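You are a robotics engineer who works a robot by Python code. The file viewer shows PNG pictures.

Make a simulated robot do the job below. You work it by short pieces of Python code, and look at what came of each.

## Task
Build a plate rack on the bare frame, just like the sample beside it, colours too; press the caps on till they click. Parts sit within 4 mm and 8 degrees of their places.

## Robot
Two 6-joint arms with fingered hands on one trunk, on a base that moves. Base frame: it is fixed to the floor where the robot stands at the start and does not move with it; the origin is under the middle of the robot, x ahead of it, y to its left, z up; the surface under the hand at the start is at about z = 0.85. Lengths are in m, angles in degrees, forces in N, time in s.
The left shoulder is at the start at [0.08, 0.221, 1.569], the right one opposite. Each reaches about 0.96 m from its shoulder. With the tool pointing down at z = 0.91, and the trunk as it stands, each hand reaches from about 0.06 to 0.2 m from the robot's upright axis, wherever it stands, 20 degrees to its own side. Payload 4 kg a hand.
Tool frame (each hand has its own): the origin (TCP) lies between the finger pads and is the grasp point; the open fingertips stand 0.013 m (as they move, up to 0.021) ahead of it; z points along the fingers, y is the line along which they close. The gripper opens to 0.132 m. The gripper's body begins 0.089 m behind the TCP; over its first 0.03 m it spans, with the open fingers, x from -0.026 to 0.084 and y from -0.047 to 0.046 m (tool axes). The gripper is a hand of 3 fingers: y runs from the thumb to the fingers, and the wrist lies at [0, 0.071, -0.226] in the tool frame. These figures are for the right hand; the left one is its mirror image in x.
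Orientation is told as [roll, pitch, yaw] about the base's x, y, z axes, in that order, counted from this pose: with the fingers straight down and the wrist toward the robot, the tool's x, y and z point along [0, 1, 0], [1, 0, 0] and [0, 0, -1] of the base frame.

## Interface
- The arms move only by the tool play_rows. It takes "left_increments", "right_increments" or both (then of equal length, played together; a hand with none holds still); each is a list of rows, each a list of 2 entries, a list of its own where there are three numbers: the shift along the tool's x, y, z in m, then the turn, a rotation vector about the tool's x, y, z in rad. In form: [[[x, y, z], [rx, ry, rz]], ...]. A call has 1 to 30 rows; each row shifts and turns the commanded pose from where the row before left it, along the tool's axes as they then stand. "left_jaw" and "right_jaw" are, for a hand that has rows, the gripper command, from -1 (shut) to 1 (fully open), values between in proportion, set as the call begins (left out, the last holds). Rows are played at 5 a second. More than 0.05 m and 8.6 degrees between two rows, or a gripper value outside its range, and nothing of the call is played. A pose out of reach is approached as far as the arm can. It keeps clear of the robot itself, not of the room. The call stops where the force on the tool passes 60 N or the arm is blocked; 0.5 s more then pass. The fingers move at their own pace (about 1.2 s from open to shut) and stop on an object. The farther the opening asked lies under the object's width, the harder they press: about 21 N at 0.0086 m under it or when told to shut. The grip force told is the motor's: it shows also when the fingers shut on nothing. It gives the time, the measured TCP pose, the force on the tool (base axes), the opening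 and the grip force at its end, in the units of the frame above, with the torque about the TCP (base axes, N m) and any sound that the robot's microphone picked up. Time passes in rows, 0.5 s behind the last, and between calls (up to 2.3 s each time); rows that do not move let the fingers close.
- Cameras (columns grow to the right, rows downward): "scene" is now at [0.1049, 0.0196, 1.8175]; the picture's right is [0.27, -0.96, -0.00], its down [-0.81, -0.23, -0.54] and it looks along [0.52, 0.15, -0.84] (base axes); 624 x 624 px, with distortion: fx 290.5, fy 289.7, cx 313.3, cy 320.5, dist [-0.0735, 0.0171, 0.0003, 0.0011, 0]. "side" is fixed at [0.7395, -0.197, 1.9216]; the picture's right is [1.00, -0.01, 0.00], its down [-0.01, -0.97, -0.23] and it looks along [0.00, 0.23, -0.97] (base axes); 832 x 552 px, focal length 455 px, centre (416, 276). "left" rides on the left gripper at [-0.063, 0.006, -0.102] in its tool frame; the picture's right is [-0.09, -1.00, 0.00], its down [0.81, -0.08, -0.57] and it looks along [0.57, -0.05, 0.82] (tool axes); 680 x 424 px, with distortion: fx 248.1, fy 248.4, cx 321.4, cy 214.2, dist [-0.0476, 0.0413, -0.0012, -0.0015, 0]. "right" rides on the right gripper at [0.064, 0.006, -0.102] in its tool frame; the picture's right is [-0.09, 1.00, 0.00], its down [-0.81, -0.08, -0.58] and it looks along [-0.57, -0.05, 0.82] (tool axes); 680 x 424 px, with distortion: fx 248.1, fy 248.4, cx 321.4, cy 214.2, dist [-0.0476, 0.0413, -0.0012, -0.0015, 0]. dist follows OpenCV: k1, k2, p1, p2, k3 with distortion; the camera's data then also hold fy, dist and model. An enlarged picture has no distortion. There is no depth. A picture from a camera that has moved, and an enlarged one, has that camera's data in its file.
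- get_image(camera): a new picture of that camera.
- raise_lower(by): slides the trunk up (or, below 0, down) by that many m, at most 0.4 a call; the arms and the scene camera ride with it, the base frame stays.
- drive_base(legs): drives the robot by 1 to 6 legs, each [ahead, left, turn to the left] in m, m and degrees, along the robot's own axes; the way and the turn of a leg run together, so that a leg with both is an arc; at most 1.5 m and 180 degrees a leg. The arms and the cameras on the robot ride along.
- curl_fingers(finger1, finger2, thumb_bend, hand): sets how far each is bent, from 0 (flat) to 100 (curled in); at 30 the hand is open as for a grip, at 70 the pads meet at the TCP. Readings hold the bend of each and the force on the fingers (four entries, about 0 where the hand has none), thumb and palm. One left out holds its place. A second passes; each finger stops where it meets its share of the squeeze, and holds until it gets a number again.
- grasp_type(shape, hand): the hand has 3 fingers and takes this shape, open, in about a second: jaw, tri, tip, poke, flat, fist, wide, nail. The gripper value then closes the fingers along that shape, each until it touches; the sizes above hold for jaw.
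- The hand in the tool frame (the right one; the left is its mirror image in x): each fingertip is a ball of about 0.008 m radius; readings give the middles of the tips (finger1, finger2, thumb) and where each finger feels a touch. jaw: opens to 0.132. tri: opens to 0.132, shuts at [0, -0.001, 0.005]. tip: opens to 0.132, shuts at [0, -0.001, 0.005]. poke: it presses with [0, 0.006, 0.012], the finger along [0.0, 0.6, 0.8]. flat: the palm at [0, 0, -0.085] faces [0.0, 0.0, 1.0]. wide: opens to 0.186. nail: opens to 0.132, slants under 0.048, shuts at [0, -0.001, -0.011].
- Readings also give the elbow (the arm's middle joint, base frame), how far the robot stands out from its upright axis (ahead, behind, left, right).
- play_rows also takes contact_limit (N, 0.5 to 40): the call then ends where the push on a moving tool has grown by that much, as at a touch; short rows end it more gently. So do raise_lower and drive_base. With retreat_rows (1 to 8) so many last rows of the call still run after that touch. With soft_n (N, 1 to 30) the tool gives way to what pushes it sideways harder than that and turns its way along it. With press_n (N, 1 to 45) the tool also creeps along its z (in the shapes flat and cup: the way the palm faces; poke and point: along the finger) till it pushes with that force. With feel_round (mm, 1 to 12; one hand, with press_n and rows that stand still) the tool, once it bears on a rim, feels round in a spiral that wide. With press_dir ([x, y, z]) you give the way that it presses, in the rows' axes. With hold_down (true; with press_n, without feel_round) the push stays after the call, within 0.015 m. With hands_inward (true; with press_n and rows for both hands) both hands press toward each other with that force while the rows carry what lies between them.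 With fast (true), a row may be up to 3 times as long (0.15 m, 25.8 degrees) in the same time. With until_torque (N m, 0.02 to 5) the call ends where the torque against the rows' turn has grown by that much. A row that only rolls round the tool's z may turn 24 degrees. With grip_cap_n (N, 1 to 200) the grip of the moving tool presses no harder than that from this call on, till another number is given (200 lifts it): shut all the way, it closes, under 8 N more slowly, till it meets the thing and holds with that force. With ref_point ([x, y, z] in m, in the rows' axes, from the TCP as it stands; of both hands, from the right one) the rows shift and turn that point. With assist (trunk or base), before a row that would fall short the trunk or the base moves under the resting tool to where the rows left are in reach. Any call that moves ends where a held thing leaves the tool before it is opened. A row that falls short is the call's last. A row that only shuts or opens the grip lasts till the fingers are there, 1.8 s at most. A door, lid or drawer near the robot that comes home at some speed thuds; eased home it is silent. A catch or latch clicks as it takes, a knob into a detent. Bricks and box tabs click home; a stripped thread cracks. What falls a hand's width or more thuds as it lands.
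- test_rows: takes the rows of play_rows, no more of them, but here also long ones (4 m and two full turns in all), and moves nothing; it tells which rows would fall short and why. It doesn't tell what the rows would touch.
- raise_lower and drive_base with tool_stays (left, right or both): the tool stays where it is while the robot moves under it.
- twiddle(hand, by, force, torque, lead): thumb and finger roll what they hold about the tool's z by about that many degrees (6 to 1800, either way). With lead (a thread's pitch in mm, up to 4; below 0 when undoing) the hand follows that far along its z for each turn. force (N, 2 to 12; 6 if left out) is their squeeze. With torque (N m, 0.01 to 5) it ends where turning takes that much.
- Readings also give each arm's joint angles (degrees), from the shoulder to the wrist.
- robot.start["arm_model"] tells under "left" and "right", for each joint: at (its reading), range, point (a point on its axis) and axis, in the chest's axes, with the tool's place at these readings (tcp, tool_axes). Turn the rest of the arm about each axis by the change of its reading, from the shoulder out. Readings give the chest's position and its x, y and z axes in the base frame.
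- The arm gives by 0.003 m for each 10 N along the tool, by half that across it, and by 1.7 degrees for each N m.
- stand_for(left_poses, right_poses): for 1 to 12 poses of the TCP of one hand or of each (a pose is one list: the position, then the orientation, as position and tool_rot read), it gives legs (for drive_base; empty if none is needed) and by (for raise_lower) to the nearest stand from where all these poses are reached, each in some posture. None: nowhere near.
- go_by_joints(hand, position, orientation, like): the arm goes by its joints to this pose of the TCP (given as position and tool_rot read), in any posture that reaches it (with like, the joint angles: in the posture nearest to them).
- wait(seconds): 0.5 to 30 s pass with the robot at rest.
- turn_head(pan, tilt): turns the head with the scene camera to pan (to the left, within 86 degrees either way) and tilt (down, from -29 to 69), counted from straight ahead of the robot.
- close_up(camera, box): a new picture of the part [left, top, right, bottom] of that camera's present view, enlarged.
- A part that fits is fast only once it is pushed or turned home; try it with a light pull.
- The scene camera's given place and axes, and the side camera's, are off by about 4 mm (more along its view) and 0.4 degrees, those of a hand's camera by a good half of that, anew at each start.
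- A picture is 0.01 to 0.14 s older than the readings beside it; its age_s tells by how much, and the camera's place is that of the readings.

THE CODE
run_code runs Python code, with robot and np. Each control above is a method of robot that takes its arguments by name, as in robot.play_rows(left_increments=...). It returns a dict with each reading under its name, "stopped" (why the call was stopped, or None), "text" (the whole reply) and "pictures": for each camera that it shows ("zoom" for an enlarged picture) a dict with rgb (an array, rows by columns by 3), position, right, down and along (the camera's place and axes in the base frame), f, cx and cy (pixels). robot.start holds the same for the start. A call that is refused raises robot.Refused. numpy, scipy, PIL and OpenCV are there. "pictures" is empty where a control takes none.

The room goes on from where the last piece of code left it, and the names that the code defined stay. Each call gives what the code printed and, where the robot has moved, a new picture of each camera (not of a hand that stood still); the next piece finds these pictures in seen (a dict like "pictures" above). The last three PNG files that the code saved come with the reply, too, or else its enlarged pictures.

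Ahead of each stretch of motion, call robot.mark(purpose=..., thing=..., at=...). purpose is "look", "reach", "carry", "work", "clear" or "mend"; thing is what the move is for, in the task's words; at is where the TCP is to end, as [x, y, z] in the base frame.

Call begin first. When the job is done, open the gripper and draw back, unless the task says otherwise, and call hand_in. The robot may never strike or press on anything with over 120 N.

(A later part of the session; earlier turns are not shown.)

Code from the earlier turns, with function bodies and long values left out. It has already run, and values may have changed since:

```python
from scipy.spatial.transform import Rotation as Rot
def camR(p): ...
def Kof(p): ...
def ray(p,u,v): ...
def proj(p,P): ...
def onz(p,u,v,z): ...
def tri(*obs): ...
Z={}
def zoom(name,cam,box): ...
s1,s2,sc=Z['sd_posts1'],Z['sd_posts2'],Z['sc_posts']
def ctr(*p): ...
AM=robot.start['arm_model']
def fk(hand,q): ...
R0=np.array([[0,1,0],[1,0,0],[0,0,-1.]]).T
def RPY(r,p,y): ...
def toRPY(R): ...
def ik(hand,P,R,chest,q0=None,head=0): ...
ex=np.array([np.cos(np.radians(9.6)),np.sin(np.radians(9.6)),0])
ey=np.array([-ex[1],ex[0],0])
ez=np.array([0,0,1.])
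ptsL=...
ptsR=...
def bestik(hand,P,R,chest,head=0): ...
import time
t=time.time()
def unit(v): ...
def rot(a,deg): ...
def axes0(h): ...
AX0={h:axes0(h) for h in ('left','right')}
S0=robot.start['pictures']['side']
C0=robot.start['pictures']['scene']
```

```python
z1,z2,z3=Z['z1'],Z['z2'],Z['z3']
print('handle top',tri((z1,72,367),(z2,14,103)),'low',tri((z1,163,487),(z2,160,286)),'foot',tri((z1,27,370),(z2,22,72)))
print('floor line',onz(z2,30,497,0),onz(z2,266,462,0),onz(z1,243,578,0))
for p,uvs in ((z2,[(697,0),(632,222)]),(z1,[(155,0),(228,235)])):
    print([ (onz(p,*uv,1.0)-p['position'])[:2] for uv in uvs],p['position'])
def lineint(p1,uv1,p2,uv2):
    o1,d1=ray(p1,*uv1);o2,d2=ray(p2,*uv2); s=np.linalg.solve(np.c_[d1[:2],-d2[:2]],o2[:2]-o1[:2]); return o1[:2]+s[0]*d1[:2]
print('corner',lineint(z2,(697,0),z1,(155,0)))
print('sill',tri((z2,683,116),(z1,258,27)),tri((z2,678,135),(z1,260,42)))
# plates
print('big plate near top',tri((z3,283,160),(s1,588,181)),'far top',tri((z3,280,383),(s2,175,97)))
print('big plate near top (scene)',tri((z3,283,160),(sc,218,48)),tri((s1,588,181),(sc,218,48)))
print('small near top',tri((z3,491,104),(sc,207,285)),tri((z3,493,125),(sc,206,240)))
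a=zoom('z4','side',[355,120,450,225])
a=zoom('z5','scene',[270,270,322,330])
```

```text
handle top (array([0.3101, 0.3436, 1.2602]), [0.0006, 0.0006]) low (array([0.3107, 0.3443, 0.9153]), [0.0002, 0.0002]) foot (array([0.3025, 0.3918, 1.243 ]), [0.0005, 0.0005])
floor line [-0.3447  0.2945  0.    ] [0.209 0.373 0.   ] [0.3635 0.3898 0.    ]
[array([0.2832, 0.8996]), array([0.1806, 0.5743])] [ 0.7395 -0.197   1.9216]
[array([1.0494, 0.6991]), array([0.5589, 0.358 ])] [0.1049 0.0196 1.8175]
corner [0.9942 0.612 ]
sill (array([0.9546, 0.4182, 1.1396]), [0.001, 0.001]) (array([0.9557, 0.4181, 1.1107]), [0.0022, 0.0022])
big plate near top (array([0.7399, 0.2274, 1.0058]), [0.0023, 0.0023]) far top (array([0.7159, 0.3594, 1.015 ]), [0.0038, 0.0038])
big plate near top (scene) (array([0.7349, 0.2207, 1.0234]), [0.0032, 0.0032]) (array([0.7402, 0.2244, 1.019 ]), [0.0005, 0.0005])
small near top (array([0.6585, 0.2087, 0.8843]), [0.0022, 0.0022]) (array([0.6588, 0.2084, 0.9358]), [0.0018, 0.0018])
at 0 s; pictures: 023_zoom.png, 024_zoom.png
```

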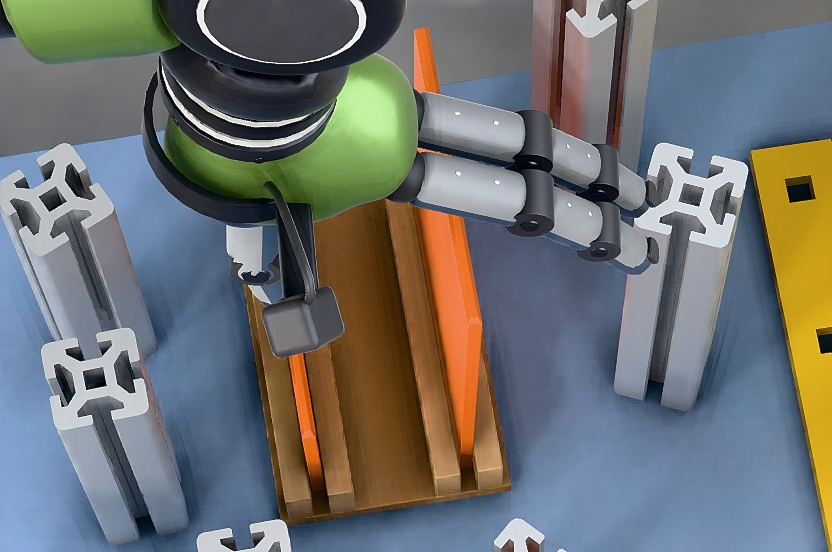

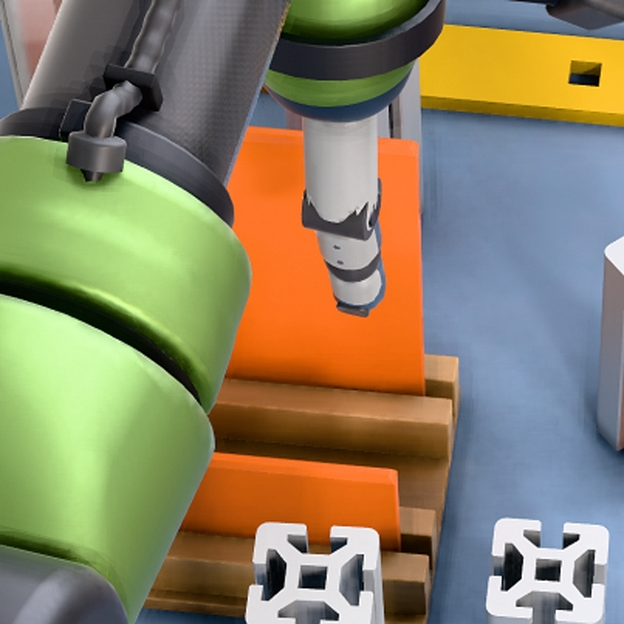

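```python
TH=8.9
eu=np.array([np.cos(np.radians(TH)),np.sin(np.radians(TH)),0]); ev=np.array([-eu[1],eu[0],0])
def UV(P): P=np.array(P,float); return np.array([P[:2]@eu[:2],P[:2]@ev[:2]]+([P[2]] if len(P)>2 else []))
def XY(u,v,z=0): return u*eu+v*ev+z*ez
def Rz(a): a=np.radians(a); c,s=np.cos(a),np.sin(a); return np.array([[c,-s,0],[s,c,0],[0,0,1.]])
def Ry(a): a=np.radians(a); c,s=np.cos(a),np.sin(a); return np.array([[c,0,s],[0,1,0],[-s,0,c]])
def Rx(a): a=np.radians(a); c,s=np.cos(a),np.sin(a); return np.array([[1,0,0],[0,c,-s],[0,s,c]])
RZERO=np.array([[0,1,0],[0.766,0,0.6428],[0.6428,0,-0.766]]).T
WT=np.array([0,0.0707,-0.2256])
LIM=np.array([[-107,107],[-66,124],[2,147],[-164,164],[-115,115],[-172,172.]])
def wrap(a): return (a+180)%360-180
def aik(hand,P,R,st):
    # st=(x,y,heading,chest z); returns list of (q6, margin, S, E, W), and the spare reach
    sg=1 if hand=='left' else -1
    S=np.array([st[0],st[1],st[3]])+Rz(st[2])@np.array([0.08,sg*0.221,0])
    W=np.array(P)+R@WT; d=W-S; az=np.degrees(np.arctan2(d[1],d[0])); r=np.hypot(d[0],d[1]); D=np.linalg.norm(d)
    a,b=0.3769,0.3441; oa,ob=5.79,-6.34
    spare=a+b-D
    if D>=a+b: return [],spare
    g=np.degrees(np.arccos(np.clip((D*D-a*a-b*b)/(2*a*b),-1,1)))
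    phi=np.degrees(np.arctan2(r,-d[2])); al=np.degrees(np.arctan2(b*np.sin(np.radians(g)),a+b*np.cos(np.radians(g))))
    q2=phi-al-oa; q4=g+oa-ob
    E=S+Rz(az)@np.array([a*np.sin(np.radians(q2+oa)),0,-a*np.cos(np.radians(q2+oa))])
    M=(Rz(az)@Ry(-(q2+q4))).T@R@RZERO.T
    out=[]
    for s6 in (-1,1):
        be=np.degrees(np.arccos(np.clip(M[2,2],-1,1)))*(-s6); sb=np.sin(np.radians(be))
        q5=np.degrees(np.arctan2(M[1,2]/sb,M[0,2]/sb)); q7=np.degrees(np.arctan2(M[2,1]/sb,-M[2,0]/sb))
        q=np.array([sg*wrap(az-st[2]),q2,q4,sg*q5,-be,sg*q7])
        out.append((q,float(np.min(np.minimum(q-LIM[:,0],LIM[:,1]-q))),S,E,W))
    return out,spare
st0=(0,0,0,1.5694)
print(aik('left',robot.start['left_position'],RPY(*robot.start['left_tool_rot']),st0)[0][0])
print(aik('right',robot.start['right_position'],RPY(*robot.start['right_tool_rot']),st0)[0][0])
a=zoom('z1','scene',[230,370,450,480])
a=zoom('z2','side',[470,20,720,330])
a=zoom('z3','scene',[318,250,370,302])
```

```text
(array([   0.0204,   37.5738,   60.1826,    0.098 , -109.258 ,    0.0461]), 5.742028106900122, array([0.08  , 0.221 , 1.5694]), array([0.3388, 0.2211, 1.2954]), array([0.6828, 0.2212, 1.3039]))
Traceback (most recent call last):
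  File "code11", line 35, in <module>
    print(aik('right',robot.start['right_position'],RPY(*robot.start['right_tool_rot']),st0)[0][0])
          ~~~~~~~~~~~~~~~~~~~~~~~~~~~~~~~~~~~~~~~~~~~~~~~~~~~~~~~~~~~~~~~~~~~~~~~~~~~~~~~~~~~~~^^^
IndexError: list index out of range
at 0 s; pictures: none, as the robot has not moved
```

```python
a=zoom('z1','scene',[230,370,450,480])
a=zoom('z2','side',[470,20,720,330])
a=zoom('z3','scene',[318,250,370,302])
```

```text
at 0 s; pictures: 025_zoom.png, 026_zoom.png, 027_zoom.png
```

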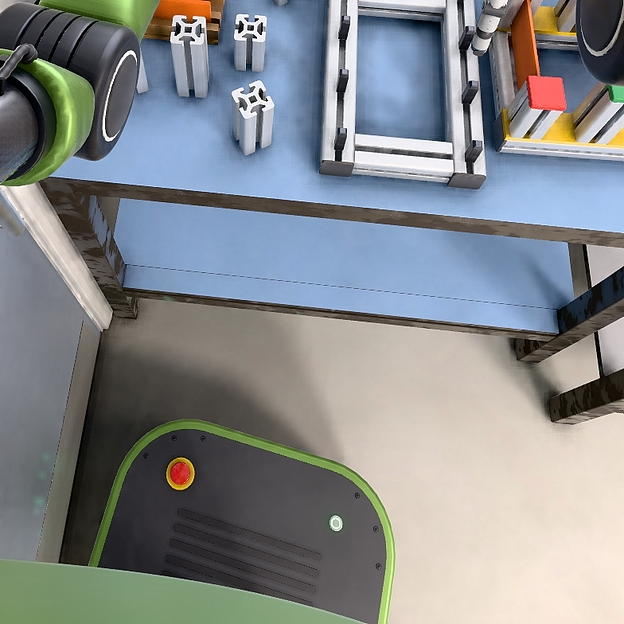

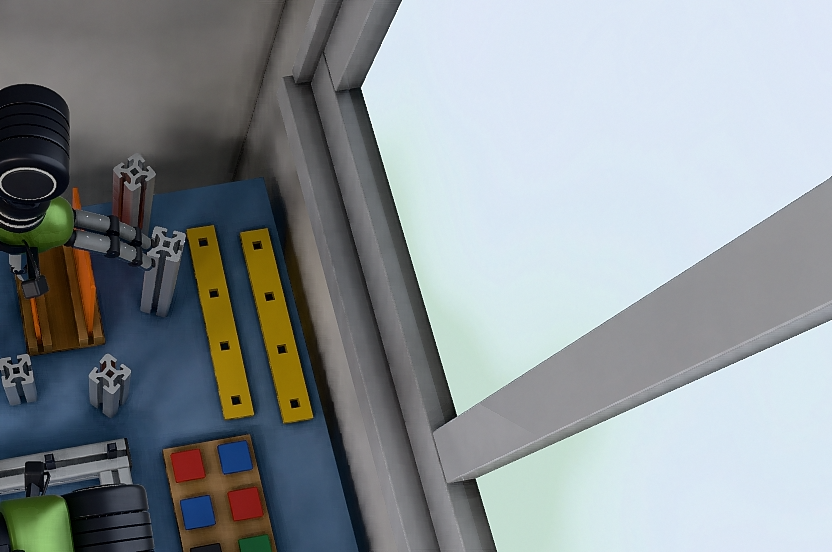

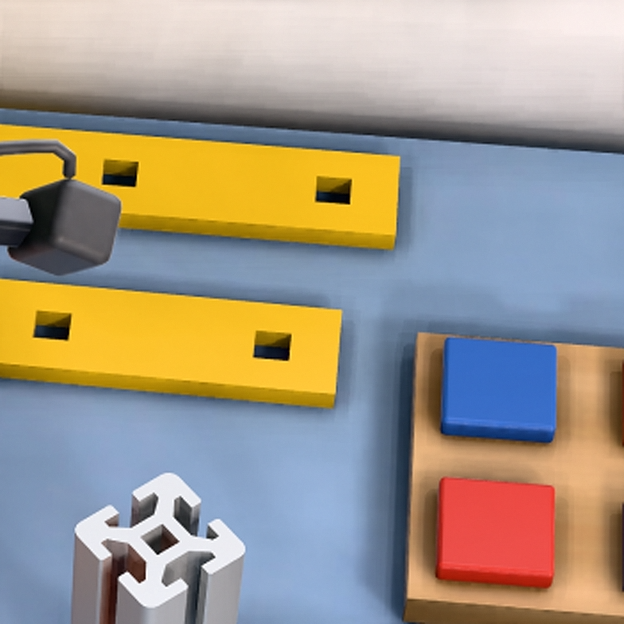

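```python
z1,z2,z3=Z['z1'],Z['z2'],Z['z3']
print('leg feet',UV(onz(z1,113,317,0)),UV(onz(z1,136,319,0)),UV(onz(z1,518,361,0)),UV(onz(z1,540,363,0)),'other table',UV(onz(z1,553,421,0)),UV(onz(z1,572,424,0)))
print('table edge',UV(onz(z1,60,179,0.847)),UV(onz(z1,600,229,0.847)))
for z in (0.1,0.15,0.2,0.25): print('shelf',z,UV(onz(z1,125,289,z)),UV(onz(z1,556,335,z)))
X,e=tri((z1,180,473),(S0,258,293)); print('stop button',X,e)
for z in (X[2]-0.03,X[2]-0.01):
    print('base outline',z,[onz(z1,*uv,z)[:2] for uv in [(92,560),(125,455),(160,427),(200,420),(270,440),(340,463),(380,495),(395,545),(388,620)]])
print('sill',[UV(onz(z2,*uv,1.14)) for uv in [(284,77),(340,310),(400,545)]],'frame',[UV(onz(z2,*uv,1.14)) for uv in [(312,84),(440,550)]])
print('mullion',UV(tri((z2,434,430),(C0,393,198))[0]),tri((z2,434,430),(C0,393,198))[1],UV(tri((z2,447,482),(C0,406,200))[0]))
print('table back',UV(onz(z2,264,178,0.847)),UV(onz(z2,360,545,0.847)),'corner',UV([0.9942,0.612]),'handle',UV([0.31,0.344]),'door',UV([0.3025,0.3918]),UV([0.3635,0.3898]),UV([-0.3447,0.2945]))
# thickness
def thick(p,top,bot,ztop):
    T=onz(p,*top,ztop); zs=np.linspace(ztop-0.03,ztop,301); d=[np.linalg.norm(proj(p,[T[0],T[1],z])[0]-bot) for z in zs]; return ztop-zs[np.argmin(d)]
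print('strip',thick(z3,(336,394),(334,408),0.854),thick(z3,(395,234),(393,249),0.854),'cap',thick(z3,(553,574),(551,588),0.8693),'board',thick(z3,(406,597),(405,619),0.86))
```

```text
leg feet [0.4527 0.3147 0.    ] [0.4545 0.2642 0.    ] [ 0.4665 -0.5547  0.    ] [ 0.468  -0.6006  0.    ] other table [ 0.3593 -0.6176  0.    ] [ 0.3583 -0.6555  0.    ]
table edge [0.449  0.2704 0.847 ] [ 0.4643 -0.4057  0.847 ]
shelf 0.1 [0.4918 0.2838 0.1   ] [ 0.5057 -0.6042  0.1   ]
shelf 0.15 [0.4806 0.2757 0.15  ] [ 0.4941 -0.5865  0.15  ]
shelf 0.2 [0.4694 0.2675 0.2   ] [ 0.4825 -0.5688  0.2   ]
shelf 0.25 [0.4582 0.2593 0.25  ] [ 0.4709 -0.5511  0.25  ]
stop button [0.1508 0.1353 0.2461] [0.0031, 0.0031]
base outline 0.21612855408908246 [array([-0.0083,  0.2367]), array([0.1507, 0.2363]), array([0.2092, 0.191 ]), array([0.2393, 0.1252]), array([ 0.2425, -0.0039]), array([ 0.2411, -0.131 ]), array([ 0.2125, -0.207 ]), array([ 0.1483, -0.2439]), array([ 0.0457, -0.2498])]
base outline 0.23612855408908245 [array([-0.0069,  0.2339]), array([0.1501, 0.2336]), array([0.2079, 0.1888]), array([0.2377, 0.1239]), array([ 0.2408, -0.0036]), array([ 0.2394, -0.1291]), array([ 0.2111, -0.2042]), array([ 0.1477, -0.2406]), array([ 0.0464, -0.2465])]
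sill [array([1.0084, 0.2633, 1.14  ]), array([ 1.0044, -0.018 ,  1.14  ]), array([ 1.0042, -0.2648,  1.14  ])] frame [array([1.0371, 0.2494, 1.14  ]), array([ 1.041, -0.276,  1.14 ])]
mullion [ 1.0389 -0.1693  1.2007] [0.0014, 0.0014] [ 1.0406 -0.2171  1.1956]
table back [1.0569 0.3143 0.847 ] [ 1.0658 -0.2393  0.847 ] corner [1.0769 0.4508] handle [0.3595 0.2919] door [0.3595 0.3403] [0.4194 0.3289] [-0.295   0.3443]
strip 0.007900000000000018 0.008199999999999985 cap 0.007900000000000018 board 0.012500000000000067
at 0 s; pictures: none, as the robot has not moved
```

```python
ZT=0.847
BOX={}
def addbox(n,c,half,yaw): BOX[n]=(np.array(c,float),np.array(half,float),Rz(yaw))
def adduv(n,u0,u1,v0,v1,z0,z1): addbox(n,XY((u0+u1)/2,(v0+v1)/2,(z0+z1)/2),[(u1-u0)/2,(v1-v0)/2,(z1-z0)/2],TH)
def addpost(n,x,y,z0,z1,yaw): addbox(n,[x,y,(z0+z1)/2],[0.02,0.02,(z1-z0)/2],yaw)
adduv('table',0.457,1.062,-0.588,0.312,0.2,ZT)
adduv('table2',0.32,1.07,-1.9,-0.6,0.0,0.95)
adduv('sign',0.85,1.07,-1.6,-0.66,0.9,1.15)
adduv('wall',1.075,1.2,-2,1,0,2.5); adduv('sill',1.003,1.08,-2,0.27,1.105,1.145); adduv('winframe',1.036,1.08,-2,0.26,1.14,2.5)
adduv('door',-1,0.44,0.328,0.5,0,2.2); adduv('lwall',0.4,1.2,0.445,0.6,0,2.5); adduv('handle',0.345,0.375,0.277,0.34,0.91,1.265)
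POST={'A':[0.5246,0.1179,0.11,33],'B':[0.6394,0.1506,0.08,9],'C':[0.7597,0.1346,0.11,48],'D':[0.5803,0.2148,0.14,8],'E':[0.5608,0.2971,0.14,30],'F':[0.8307,0.2785,0.17,-8],'G':[0.7935,0.379,0.17,42],'H':[0.8905,-0.367,0.08,9]}
for n,(x,y,h,w) in POST.items(): addpost(n,x,y,ZT,ZT+h,w)
for i,(x,y,z) in enumerate([(0.6097,-0.2101,.986),(0.6248,-0.2886,1.016),(0.6395,-0.3683,1.046),(0.6549,-0.4476,1.076),(0.7679,-0.1809,.986),(0.7824,-0.2596,1.016),(0.7977,-0.3387,1.046),(0.8138,-0.4184,1.076)]): addpost('s%d'%i,x,y,ZT,z,10.5)
addbox('splate1',[0.6888,-0.1955,0.93],[0.07,0.003,0.045],10.5); addbox('splate2',[0.7344,-0.433,0.98],[0.07,0.003,0.088],10.5)
addbox('sframe',[0.7116,-0.3143,0.867],[0.10,0.144,0.02],10.5)
FC=np.array([0.6560,-0.0535,0]); FY=9.6
def PEG(side,i): return FC+ex*(i-2.5)*0.08+ey*(0.08 if side=='L' else -0.08)
for s_ in 'LR':
    addbox('rail'+s_,(PEG(s_,1)+PEG(s_,4))/2+ez*0.867,[0.144,0.02,0.02],FY)
    for i in range(1,5): addbox('peg%s%d'%(s_,i),PEG(s_,i)+ez*0.91,[0.006,0.006,0.024],FY)
addbox('big',[0.7295,0.293,0.936],[0.003,0.07,0.084],8.9); addbox('small',[0.648,0.277,0.895],[0.003,0.07,0.042],8.9); addbox('holder',[0.69,0.28,0.865],[0.06,0.09,0.018],8.9)
addbox('tray',[0.910,-0.054,0.858],[0.061,0.125,0.012],9.4)
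def seg(a,b,r,n): return [(a+(b-a)*t,r) for t in np.linspace(0,1,n)]
def hand_spheres(hand,P,R,op):
    sx=1 if hand=='right' else -1; t=op/2+0.008; A=np.array
    L=seg(A([0,0.0,-0.15]),WT,0.036,4)+seg(A([0,-0.02,-0.112]),A([0,0.02,-0.112]),0.028,3)+[(A([sx*0.066,0.006,-0.112]),0.022)]
    kn=max(t*0.5+0.027,0.036)
    for x,s in ((0.012,1),(-0.012,1),(0,-1)):
        L+=seg(A([x,s*t,0.005]),A([x,s*kn,-0.04]),0.0085,5)+seg(A([x,s*kn,-0.04]),A([x,s*0.034,-0.09]),0.012,4)
    return [(P+R@c,r) for c,r in L]
def sdist(C,r,skip=()):
    best=(9,None)
    for n,(c,h,Rb) in BOX.items():
        if n in skip: continue
        q=np.abs((C-c)@Rb)-h; d=np.linalg.norm(np.maximum(q,0),axis=1)+np.minimum(q.max(1),0)-r
        i=np.argmin(d)
        if d[i]<best[0]: best=(round(float(d[i]),3),n)
    return best
def check(hand,P,R,st,op=0.05,skip=(),held=None):
    sol,spare=aik(hand,P,R,st)
    if not sol: return dict(ok=False,spare=round(spare,3))
    q,m,S,E,W=sol[0]
    A=seg(S,E,0.058,6)+[(E,0.075)]+seg(E,W,0.045,8)+[(W,0.055)]
    Hs=hand_spheres(hand,np.array(P),R,op)
    o=dict(ok=m>0,spare=round(spare,3),m=round(m),q=np.round(q).astype(int).tolist(),arm=sdist(np.array([a for a,b in A]),np.array([b for a,b in A])),hand=sdist(np.array([a for a,b in Hs]),np.array([b for a,b in Hs]),skip))
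    if held is not None: o['held']=sdist(np.array(P)+held[0]@R.T,held[1],skip)
    return o
def stand(u,v,h,z): p=XY(u,v); return (p[0],p[1],TH+h,z)
UB,VB=0.185,-0.2
def show(n,hand,P,yaw,zc,tilt=0,**k): print(n,hand,yaw,zc,check(hand,np.array(P,float),RPY(0,0,yaw)@Ry(tilt),stand(UB,VB,0,zc),**k))
show('strip2','left',(0.9958,0.2418,0.861),188.9,1.28,skip=('table',))
show('strip1','left',(0.917,0.248,0.861),188.3,1.42,skip=('table',))
for s_ in 'LR':
    for z in (0.901,0.97): show('rail'+s_,'left',(PEG(s_,1)+PEG(s_,4))/2+ez*z,99.6,1.42,skip=('railL','railR'))
for zc in (1.42,1.5):
  for n,(x,y,h,w) in POST.items():
    if n!='H':
        show(n,'left',(x,y,ZT+h-0.02),w+90,zc,op=0.06,skip=(n,))
  for s_ in 'LR':
    for i in (1,4):
        h=0.05+0.03*i
        show(s_+str(i),'left',PEG(s_,i)+ez*(0.945+h-0.02),99.6,zc)
show('H','right',(0.8905,-0.367,0.907),99,1.45,skip=('H',))
show('H place','right',PEG('R',1)+ez*0.955,189.6,1.45)
show('big','right',(0.7295,0.293,1.0),189,1.42,op=0.03,skip=('big',))
show('small','right',(0.648,0.277,0.92),189,1.42,op=0.03,skip=('small',))
show('big up','right',(PEG('L',4)+PEG('R',4))/2+ez*1.23,189.6,1.42)
show('small pl','right',(PEG('L',1)+PEG('R',1))/2+ez*1.05,189.6,1.42)
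for hand in ('left','right'):
  for P in [(0.9265,0.0463),(0.9367,-0.0174),(0.958,-0.144),(0.8633,0.0355)]: show('cap',hand,(*P,0.874),189.4,1.42,skip=('tray',))
  for s_ in 'LR':
    for i in (1,4): show('cap on'+s_+str(i),hand,PEG(s_,i)+ez*(0.96+0.03*i),189.6,1.42)
```

```text
strip2 left 188.9 1.28 {'ok': False, 'spare': np.float64(0.006), 'm': -1, 'q': [5, 62, 27, 5, -49, 173], 'arm': (0.001, 'sill'), 'hand': (-0.002, 'wall')}
strip1 left 188.3 1.42 {'ok': True, 'spare': np.float64(0.022), 'm': 4, 'q': [8, 42, 41, 8, -43, 168], 'arm': (0.017, 'F'), 'hand': (0.013, 'F')}
railL left 99.6 1.42 {'ok': True, 'spare': np.float64(0.246), 'm': 13, 'q': [-4, 0, 110, 41, -102, 106], 'arm': (0.093, 'A'), 'hand': (0.026, 'pegL2')}
railL left 99.6 1.42 {'ok': True, 'spare': np.float64(0.285), 'm': 4, 'q': [-4, 4, 118, 43, -111, 115], 'arm': (0.121, 'A'), 'hand': (0.038, 'pegL2')}
railR left 99.6 1.42 {'ok': True, 'spare': np.float64(0.21), 'm': 27, 'q': [-26, 7, 102, 35, -88, 122], 'arm': (0.112, 'pegL1'), 'hand': (0.005, 'sframe')}
railR left 99.6 1.42 {'ok': True, 'spare': np.float64(0.247), 'm': 17, 'q': [-26, 10, 110, 35, -98, 129], 'arm': (0.121, 'A'), 'hand': (0.019, 'splate1')}
A left 123 1.42 {'ok': True, 'spare': np.float64(0.359), 'm': 9, 'q': [18, -16, 132, 42, -106, 111], 'arm': (0.137, 'D'), 'hand': (0.049, 'D')}
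B left 99 1.42 {'ok': True, 'spare': np.float64(0.227), 'm': 1, 'q': [14, 5, 106, 43, -114, 93], 'arm': (0.079, 'D'), 'hand': (0.006, 'D')}
C left 138 1.42 {'ok': True, 'spare': np.float64(0.19), 'm': 27, 'q': [6, 15, 97, 33, -88, 129], 'arm': (0.083, 'A'), 'hand': (0.037, 'big')}
D left 98 1.42 {'ok': False, 'spare': np.float64(0.275), 'm': -15, 'q': [27, 5, 116, 48, -130, 92], 'arm': (0.13, 'A'), 'hand': (0.009, 'E')}
E left 120 1.42 {'ok': False, 'spare': np.float64(0.262), 'm': -9, 'q': [39, 7, 113, 47, -124, 98], 'arm': (0.084, 'door'), 'hand': (0.016, 'D')}
F left 82 1.42 {'ok': False, 'spare': np.float64(0.043), 'm': -4, 'q': [17, 48, 52, 38, -119, 69], 'arm': (0.087, 'sill'), 'hand': (0.033, 'G')}
G left 132 1.42 {'ok': True, 'spare': np.float64(0.078), 'm': 15, 'q': [28, 41, 66, 41, -100, 104], 'arm': (0.079, 'lwall'), 'hand': (0.037, 'F')}
L1 left 99.6 1.42 {'ok': False, 'spare': np.float64(0.404), 'm': 0, 'q': [-6, -11, 140, 45, -115, 122], 'arm': (0.184, 'A'), 'hand': (0.059, 'A')}
L4 left 99.6 1.42 {'ok': False, 'spare': np.float64(0.218), 'm': -5, 'q': [-3, 30, 104, 48, -120, 123], 'arm': (0.086, 'A'), 'hand': (0.127, 'C')}
R1 left 99.6 1.42 {'ok': True, 'spare': np.float64(0.353), 'm': 14, 'q': [-36, -2, 131, 32, -101, 141], 'arm': (0.168, 'A'), 'hand': (0.026, 's0')}
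R4 left 99.6 1.42 {'ok': True, 'spare': np.float64(0.184), 'm': 7, 'q': [-20, 34, 96, 39, -108, 131], 'arm': (0.116, 'A'), 'hand': (0.097, 's4')}
A left 123 1.5 {'ok': True, 'spare': np.float64(0.298), 'm': 20, 'q': [18, -19, 120, 40, -95, 102], 'arm': (0.137, 'D'), 'hand': (0.049, 'D')}
B left 99 1.5 {'ok': True, 'spare': np.float64(0.176), 'm': 10, 'q': [14, 3, 94, 40, -105, 84], 'arm': (0.093, 'D'), 'hand': (0.006, 'D')}
C left 138 1.5 {'ok': True, 'spare': np.float64(0.147), 'm': 38, 'q': [6, 13, 87, 34, -77, 122], 'arm': (0.097, 'big'), 'hand': (0.037, 'big')}
D left 98 1.5 {'ok': False, 'spare': np.float64(0.23), 'm': -6, 'q': [27, 1, 106, 42, -121, 80], 'arm': (0.136, 'handle'), 'hand': (0.009, 'E')}
E left 120 1.5 {'ok': True, 'spare': np.float64(0.217), 'm': 0, 'q': [39, 4, 104, 42, -115, 88], 'arm': (0.084, 'handle'), 'hand': (0.016, 'D')}
F left 82 1.5 {'ok': True, 'spare': np.float64(0.015), 'm': 7, 'q': [17, 50, 36, 34, -108, 60], 'arm': (0.087, 'sill'), 'hand': (0.033, 'G')}
G left 132 1.5 {'ok': True, 'spare': np.float64(0.049), 'm': 25, 'q': [28, 40, 55, 40, -90, 96], 'arm': (0.079, 'lwall'), 'hand': (0.037, 'F')}
L1 left 99.6 1.5 {'ok': True, 'spare': np.float64(0.351), 'm': 11, 'q': [-6, -17, 130, 41, -104, 110], 'arm': (0.217, 'handle'), 'hand': (0.059, 'A')}
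L4 left 99.6 1.5 {'ok': True, 'spare': np.float64(0.196), 'm': 3, 'q': [-3, 23, 99, 44, -112, 114], 'arm': (0.15, 'A'), 'hand': (0.127, 'C')}
R1 left 99.6 1.5 {'ok': True, 'spare': np.float64(0.306), 'm': 25, 'q': [-36, -8, 122, 31, -88, 133], 'arm': (0.19, 'handle'), 'hand': (0.026, 's0')}
R4 left 99.6 1.5 {'ok': True, 'spare': np.float64(0.164), 'm': 15, 'q': [-20, 28, 91, 38, -100, 124], 'arm': (0.172, 'A'), 'hand': (0.097, 's4')}
H right 99 1.45 {'ok': True, 'spare': np.float64(0.079), 'm': 22, 'q': [1, 29, 66, -40, -93, -94], 'arm': (0.044, 's6'), 'hand': (-0.005, 's6')}
H place right 189.6 1.45 {'ok': True, 'spare': np.float64(0.346), 'm': 17, 'q': [-45, -16, 130, -27, -83, -140], 'arm': (0.136, 'table2'), 'hand': (0.023, 'pegR1')}
big right 189 1.42 {'ok': False, 'spare': np.float64(-0.041)}
small right 189 1.42 {'ok': False, 'spare': np.float64(-0.02)}
big up right 189.6 1.42 {'ok': True, 'spare': np.float64(0.218), 'm': 3, 'q': [-32, 45, 104, -21, -112, -163], 'arm': (0.122, 's1'), 'hand': (0.216, 'sill')}
small pl right 189.6 1.42 {'ok': True, 'spare': np.float64(0.368), 'm': 7, 'q': [-55, 4, 134, -33, -108, -145], 'arm': (0.177, 'table2'), 'hand': (0.121, 'pegL1')}
cap left 189.4 1.42 {'ok': True, 'spare': np.float64(0.042), 'm': 8, 'q': [-11, 37, 51, -10, -50, -164], 'arm': (0.096, 'sill'), 'hand': (0.014, 'table')}
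cap left 189.4 1.42 {'ok': True, 'spare': np.float64(0.027), 'm': 16, 'q': [-17, 42, 44, -15, -48, -156], 'arm': (0.096, 'sill'), 'hand': (0.014, 'table')}
cap left 189.4 1.42 {'ok': False, 'spare': np.float64(-0.018)}
cap left 189.4 1.42 {'ok': True, 'spare': np.float64(0.096), 'm': 8, 'q': [-13, 25, 72, -10, -58, -164], 'arm': (0.085, 'A'), 'hand': (0.014, 'table')}
cap onL1 left 189.6 1.42 {'ok': True, 'spare': np.float64(0.43), 'm': 2, 'q': [-28, -21, 145, -18, -88, -156], 'arm': (0.186, 'door'), 'hand': (0.049, 'pegL1')}
cap onL4 left 189.6 1.42 {'ok': True, 'spare': np.float64(0.273), 'm': 1, 'q': [-13, 21, 115, -9, -97, -171], 'arm': (0.085, 'A'), 'hand': (0.126, 'C')}
cap onR1 left 189.6 1.42 {'ok': True, 'spare': np.float64(0.344), 'm': 16, 'q': [-54, -3, 129, -32, -99, -138], 'arm': (0.178, 'A'), 'hand': (0.038, 's0')}
cap onR4 left 189.6 1.42 {'ok': True, 'spare': np.float64(0.212), 'm': 15, 'q': [-31, 29, 103, -20, -95, -157], 'arm': (0.112, 'pegL1'), 'hand': (0.086, 's4')}
cap right 189.4 1.42 {'ok': False, 'spare': np.float64(-0.021)}
cap right 189.4 1.42 {'ok': True, 'spare': np.float64(0.004), 'm': 22, 'q': [-24, 52, 24, -23, -41, -144], 'arm': (0.096, 'sill'), 'hand': (0.014, 'table')}
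cap right 189.4 1.42 {'ok': True, 'spare': np.float64(0.038), 'm': 8, 'q': [-12, 38, 50, -10, -49, -164], 'arm': (0.059, 's2'), 'hand': (0.014, 'table')}
cap right 189.4 1.42 {'ok': True, 'spare': np.float64(0.029), 'm': 32, 'q': [-32, 41, 45, -25, -53, -140], 'arm': (0.103, 's1'), 'hand': (0.014, 'table')}
cap onL1 right 189.6 1.42 {'ok': True, 'spare': np.float64(0.281), 'm': 15, 'q': [-62, 7, 117, -35, -100, -133], 'arm': (0.175, 's1'), 'hand': (0.049, 'pegL1')}
cap onL4 right 189.6 1.42 {'ok': True, 'spare': np.float64(0.162), 'm': 22, 'q': [-39, 35, 91, -24, -92, -150], 'arm': (0.102, 's0'), 'hand': (0.126, 'C')}
cap onR1 right 189.6 1.42 {'ok': True, 'spare': np.float64(0.389), 'm': 9, 'q': [-45, -12, 138, -27, -94, -146], 'arm': (0.122, 'table2'), 'hand': (0.038, 's0')}
cap onR4 right 189.6 1.42 {'ok': True, 'spare': np.float64(0.243), 'm': 8, 'q': [-24, 25, 109, -15, -96, -164], 'arm': (0.063, 's1'), 'hand': (0.086, 's4')}
at 0 s; pictures: none, as the robot has not moved
```

```python
from scipy.interpolate import PchipInterpolator, CubicSpline
def ORI(yaw,tilt=0,lean=0): return Rz(yaw)@R0@Ry(tilt)@Rx(lean)
def unORI(R,near=0):
    # yaw, tilt, lean
    a=Rot.from_matrix(R0.T@R).as_euler('ZYX',degrees=True); y=-a[0]; y=near+wrap(y-near); return np.array([y,a[1],a[2]])
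print(unORI(ORI(130,15,-10),100), ORI(99,20)[:,2], unORI(RPY(-0.1,-28.5,0.1)))
UB,VB=0.185,-0.235
res=[]
for u in (0.7,0.75,0.8,0.85,0.9):
  for v in (-0.5,-0.58,-0.66,-0.74):
    for z in (1.15,1.2,1.25):
      for yaw in (90,105,120):
        for tilt in (0,-20):
          cs=[check('right',XY(u,v,z),ORI(yaw,tilt),stand(UB,VB,0,zc),0.06) for zc in (1.28,1.42,1.57)]
          if all(c['ok'] for c in cs): res.append((min(min(c['arm'][0],c['hand'][0]) for c in cs),min(c['m'] for c in cs),u,v,z,yaw,tilt,cs[0]['arm'],cs[0]['hand'],cs[0]['q']))
res.sort(key=lambda r:-min(r[0],r[1]/150))
for r in res[:25]: print(r)
a=zoom('z1','scene',[440,240,624,450])
```

```text
[130.  15. -10.] [-0.3378 -0.0535 -0.9397] [  0.0523  -0.0879 -28.5   ]
(0.087, 11, 0.9, -0.74, 1.25, 120, 0, (0.106, 'winframe'), (0.087, 'sign'), [20, 82, 53, -30, -104, -146])
(0.057, 11, 0.9, -0.74, 1.25, 120, -20, (0.057, 's3'), (0.083, 'sign'), [25, 72, 74, -16, -104, -138])
(0.087, 8, 0.9, -0.74, 1.25, 105, 0, (0.089, 'winframe'), (0.087, 'sign'), [19, 85, 45, -37, -107, -134])
(0.055, 8, 0.9, -0.74, 1.25, 105, -20, (0.055, 's3'), (0.083, 'sign'), [22, 72, 73, -28, -107, -128])
(0.037, 6, 0.9, -0.66, 1.2, 120, 0, (0.049, 's3'), (0.037, 'sign'), [13, 72, 66, -34, -109, -144])
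(0.037, 9, 0.9, -0.74, 1.2, 105, 0, (0.089, 's3'), (0.037, 'sign'), [19, 78, 52, -37, -106, -133])
(0.037, 12, 0.9, -0.74, 1.2, 120, 0, (0.07, 's3'), (0.037, 'sign'), [20, 75, 58, -30, -103, -146])
(0.037, 5, 0.9, -0.74, 1.2, 90, 0, (0.07, 'winframe'), (0.037, 'sign'), [18, 82, 42, -42, -110, -120])
(0.07, 5, 0.9, -0.74, 1.25, 90, 0, (0.07, 'winframe'), (0.087, 'sign'), [18, 90, 34, -42, -110, -119])
(0.031, 5, 0.9, -0.66, 1.25, 120, -20, (0.031, 's3'), (0.087, 'sign'), [17, 69, 82, -21, -110, -136])
(0.029, 5, 0.85, -0.74, 1.2, 120, 0, (0.029, 's3'), (0.037, 'sign'), [21, 68, 74, -30, -110, -151])
(0.036, 4, 0.85, -0.74, 1.25, 120, -20, (0.036, 's3'), (0.085, 'sign'), [27, 68, 86, -15, -111, -141])
(0.087, 4, 0.9, -0.66, 1.25, 120, 0, (0.092, 's3'), (0.087, 'sign'), [13, 78, 62, -35, -111, -145])
(0.061, 4, 0.9, -0.74, 1.25, 90, -20, (0.061, 's3'), (0.083, 'sign'), [20, 73, 70, -39, -111, -118])
(0.071, 3, 0.85, -0.74, 1.25, 120, 0, (0.071, 's3'), (0.087, 'sign'), [21, 75, 70, -31, -112, -153])
(0.02, 6, 0.9, -0.74, 1.2, 90, -20, (0.02, 's3'), (0.033, 'sign'), [20, 67, 74, -38, -109, -117])
(0.018, 14, 0.9, -0.74, 1.2, 120, -20, (0.018, 's3'), (0.033, 'sign'), [25, 66, 78, -15, -101, -137])
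(0.015, 10, 0.9, -0.74, 1.2, 105, -20, (0.015, 's3'), (0.033, 'sign'), [22, 66, 77, -27, -105, -127])
(0.037, 2, 0.9, -0.66, 1.2, 105, 0, (0.065, 's3'), (0.037, 'sign'), [12, 74, 60, -42, -113, -132])
(0.036, 2, 0.9, -0.66, 1.25, 105, -20, (0.036, 's3'), (0.087, 'sign'), [14, 70, 80, -34, -113, -127])
(0.008, 3, 0.9, -0.58, 1.15, 120, 0, (0.008, 's3'), (0.035, 'sign'), [5, 64, 74, -38, -112, -139])
(0.037, 1, 0.85, -0.74, 1.2, 105, 0, (0.04, 's3'), (0.037, 'sign'), [20, 70, 69, -39, -114, -141])
(0.029, 1, 0.85, -0.74, 1.25, 105, -20, (0.029, 's3'), (0.084, 'sign'), [24, 68, 86, -28, -114, -133])
(0.007, 1, 0.9, -0.5, 1.2, 120, -20, (0.007, 's2'), (0.093, 'sill'), [1, 60, 92, -33, -114, -129])
(0.044, 1, 0.9, -0.58, 1.2, 120, 0, (0.044, 's3'), (0.055, 'sign'), [5, 70, 71, -39, -114, -141])
at 0 s; pictures: 028_zoom.png
```

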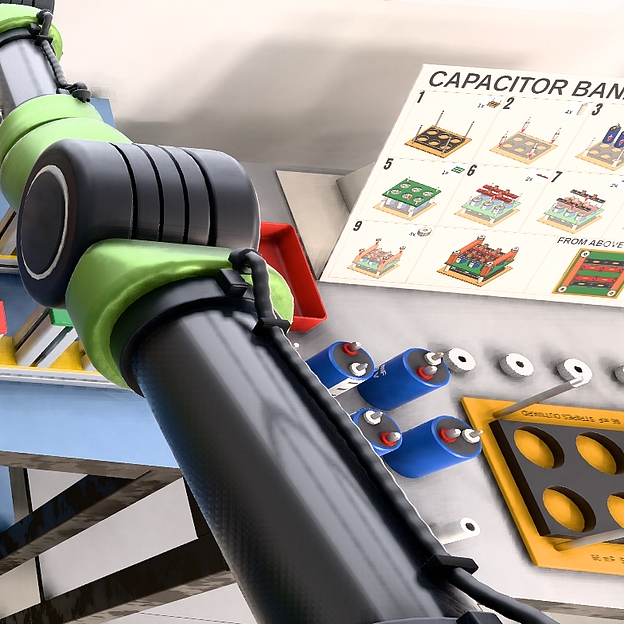

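```python
a=zoom('z1','side',[200,250,350,410])
b=zoom('z2','scene',[255,390,385,520])
print(robot.stand_for(left_poses=[[0.9958,0.2418,0.861,0,0,188.9-360]]))
```

```text
{'stopped': None, 'text': 'legs: [[0.15, 0.0, 0.0], [0.0, 0.0, -60.0]]\nby: -0.4', 'legs': [[0.15, 0.0, 0.0], [0.0, 0.0, -60.0]], 'by': -0.4, 'pictures': {}}
at 0 s; pictures: scene, side, 029_zoom.png, 030_zoom.png
```

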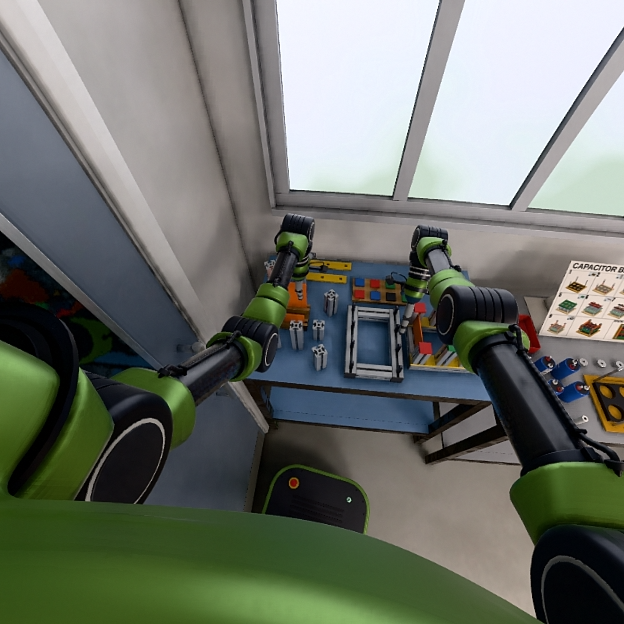

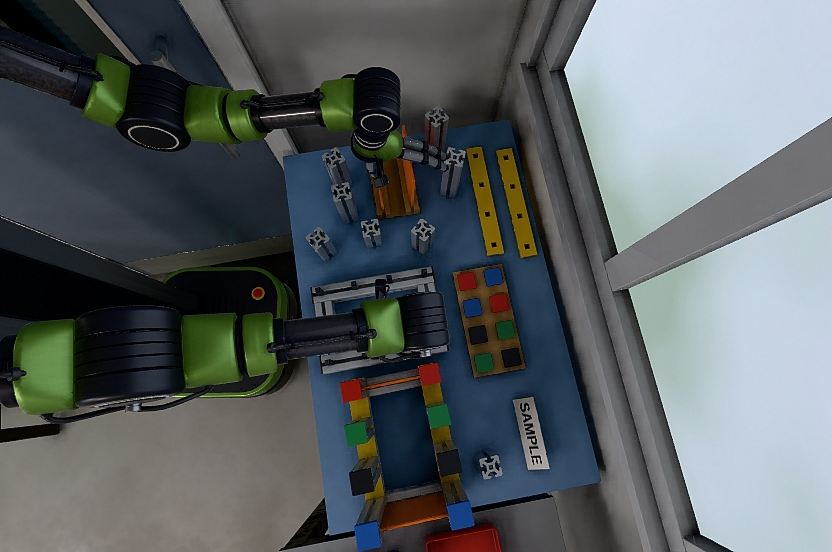

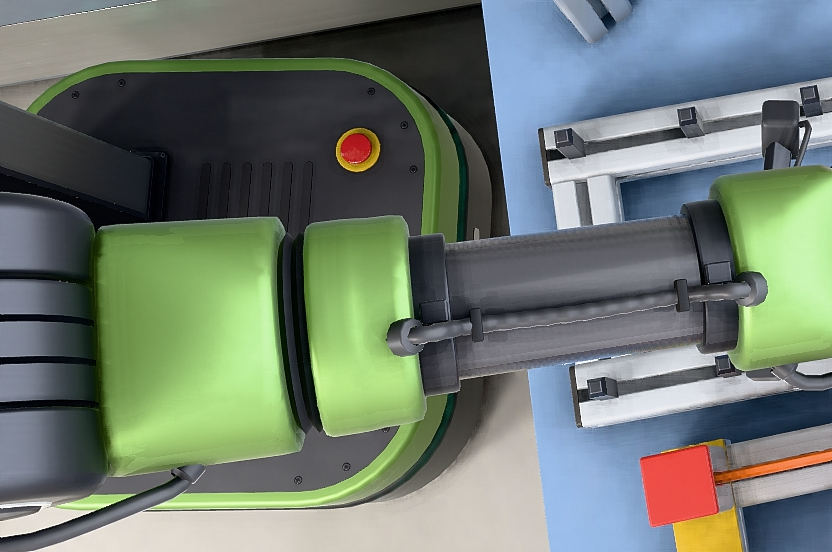

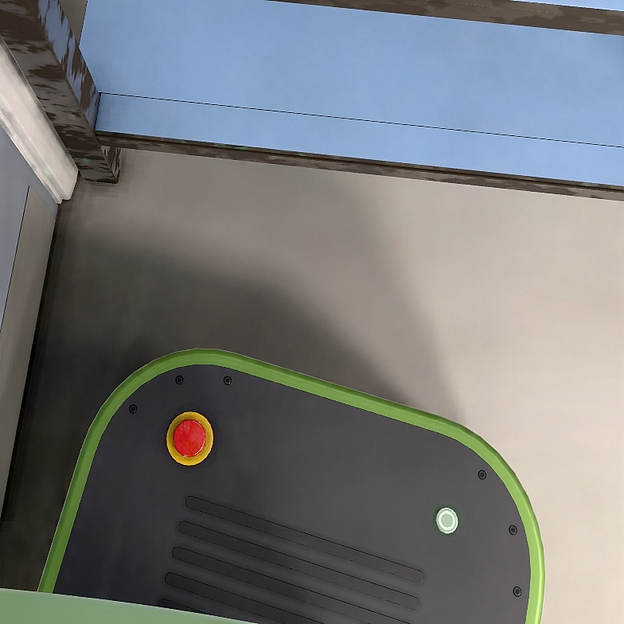

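```python
z1,z2=Z['z1'],Z['z2']
for z in (0.0,0.03,0.1,0.2,0.24): print(z,'front bottom',onz(z1,492,235,z),'green low',onz(z1,461,215,z),'rim',onz(z1,434,200,z),'right',onz(z1,250,511,z),'left',onz(z1,250,58,z))
for a,b in [((413,169),(227,380)),((404,125),(179,380)),((371,91),(133,409)),((346,466),(513,529)),((298,480),(517,591))]: print(tri((z1,*a),(z2,*b)))
```

```text
0.0 front bottom [0.2381 0.0767 0.    ] green low [0.1987 0.102  0.    ] rim [0.1644 0.1212 0.    ] right [-0.0329 -0.2478  0.    ] left [-0.0779  0.3057  0.    ]
0.03 front bottom [0.2459 0.0724 0.03  ] green low [0.2072 0.0973 0.03  ] rim [0.1734 0.1162 0.03  ] right [-0.0209 -0.247   0.03  ] left [-0.0651  0.2979  0.03  ]
0.1 front bottom [0.2642 0.0624 0.1   ] green low [0.2269 0.0865 0.1   ] rim [0.1943 0.1046 0.1   ] right [ 0.0073 -0.2452  0.1   ] left [-0.0353  0.2796  0.1   ]
0.2 front bottom [0.2903 0.0482 0.2   ] green low [0.255  0.0709 0.2   ] rim [0.2242 0.0881 0.2   ] right [ 0.0475 -0.2425  0.2   ] left [0.0072 0.2534 0.2   ]
0.24 front bottom [0.3007 0.0425 0.24  ] green low [0.2663 0.0647 0.24  ] rim [0.2362 0.0814 0.24  ] right [ 0.0636 -0.2415  0.24  ] left [0.0242 0.2429 0.24  ]
(array([0.2119, 0.1127, 0.2436]), [0.0026, 0.0026])
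(array([0.1984, 0.162 , 0.2409]), [0.0028, 0.0028])
(array([0.1597, 0.2004, 0.2407]), [0.0031, 0.0031])
(array([ 0.1626, -0.2006,  0.2519]), [0.0034, 0.0034])
(array([ 0.1133, -0.2139,  0.2498]), [0.0033, 0.0033])
at 0 s; pictures: none, as the robot has not moved
```

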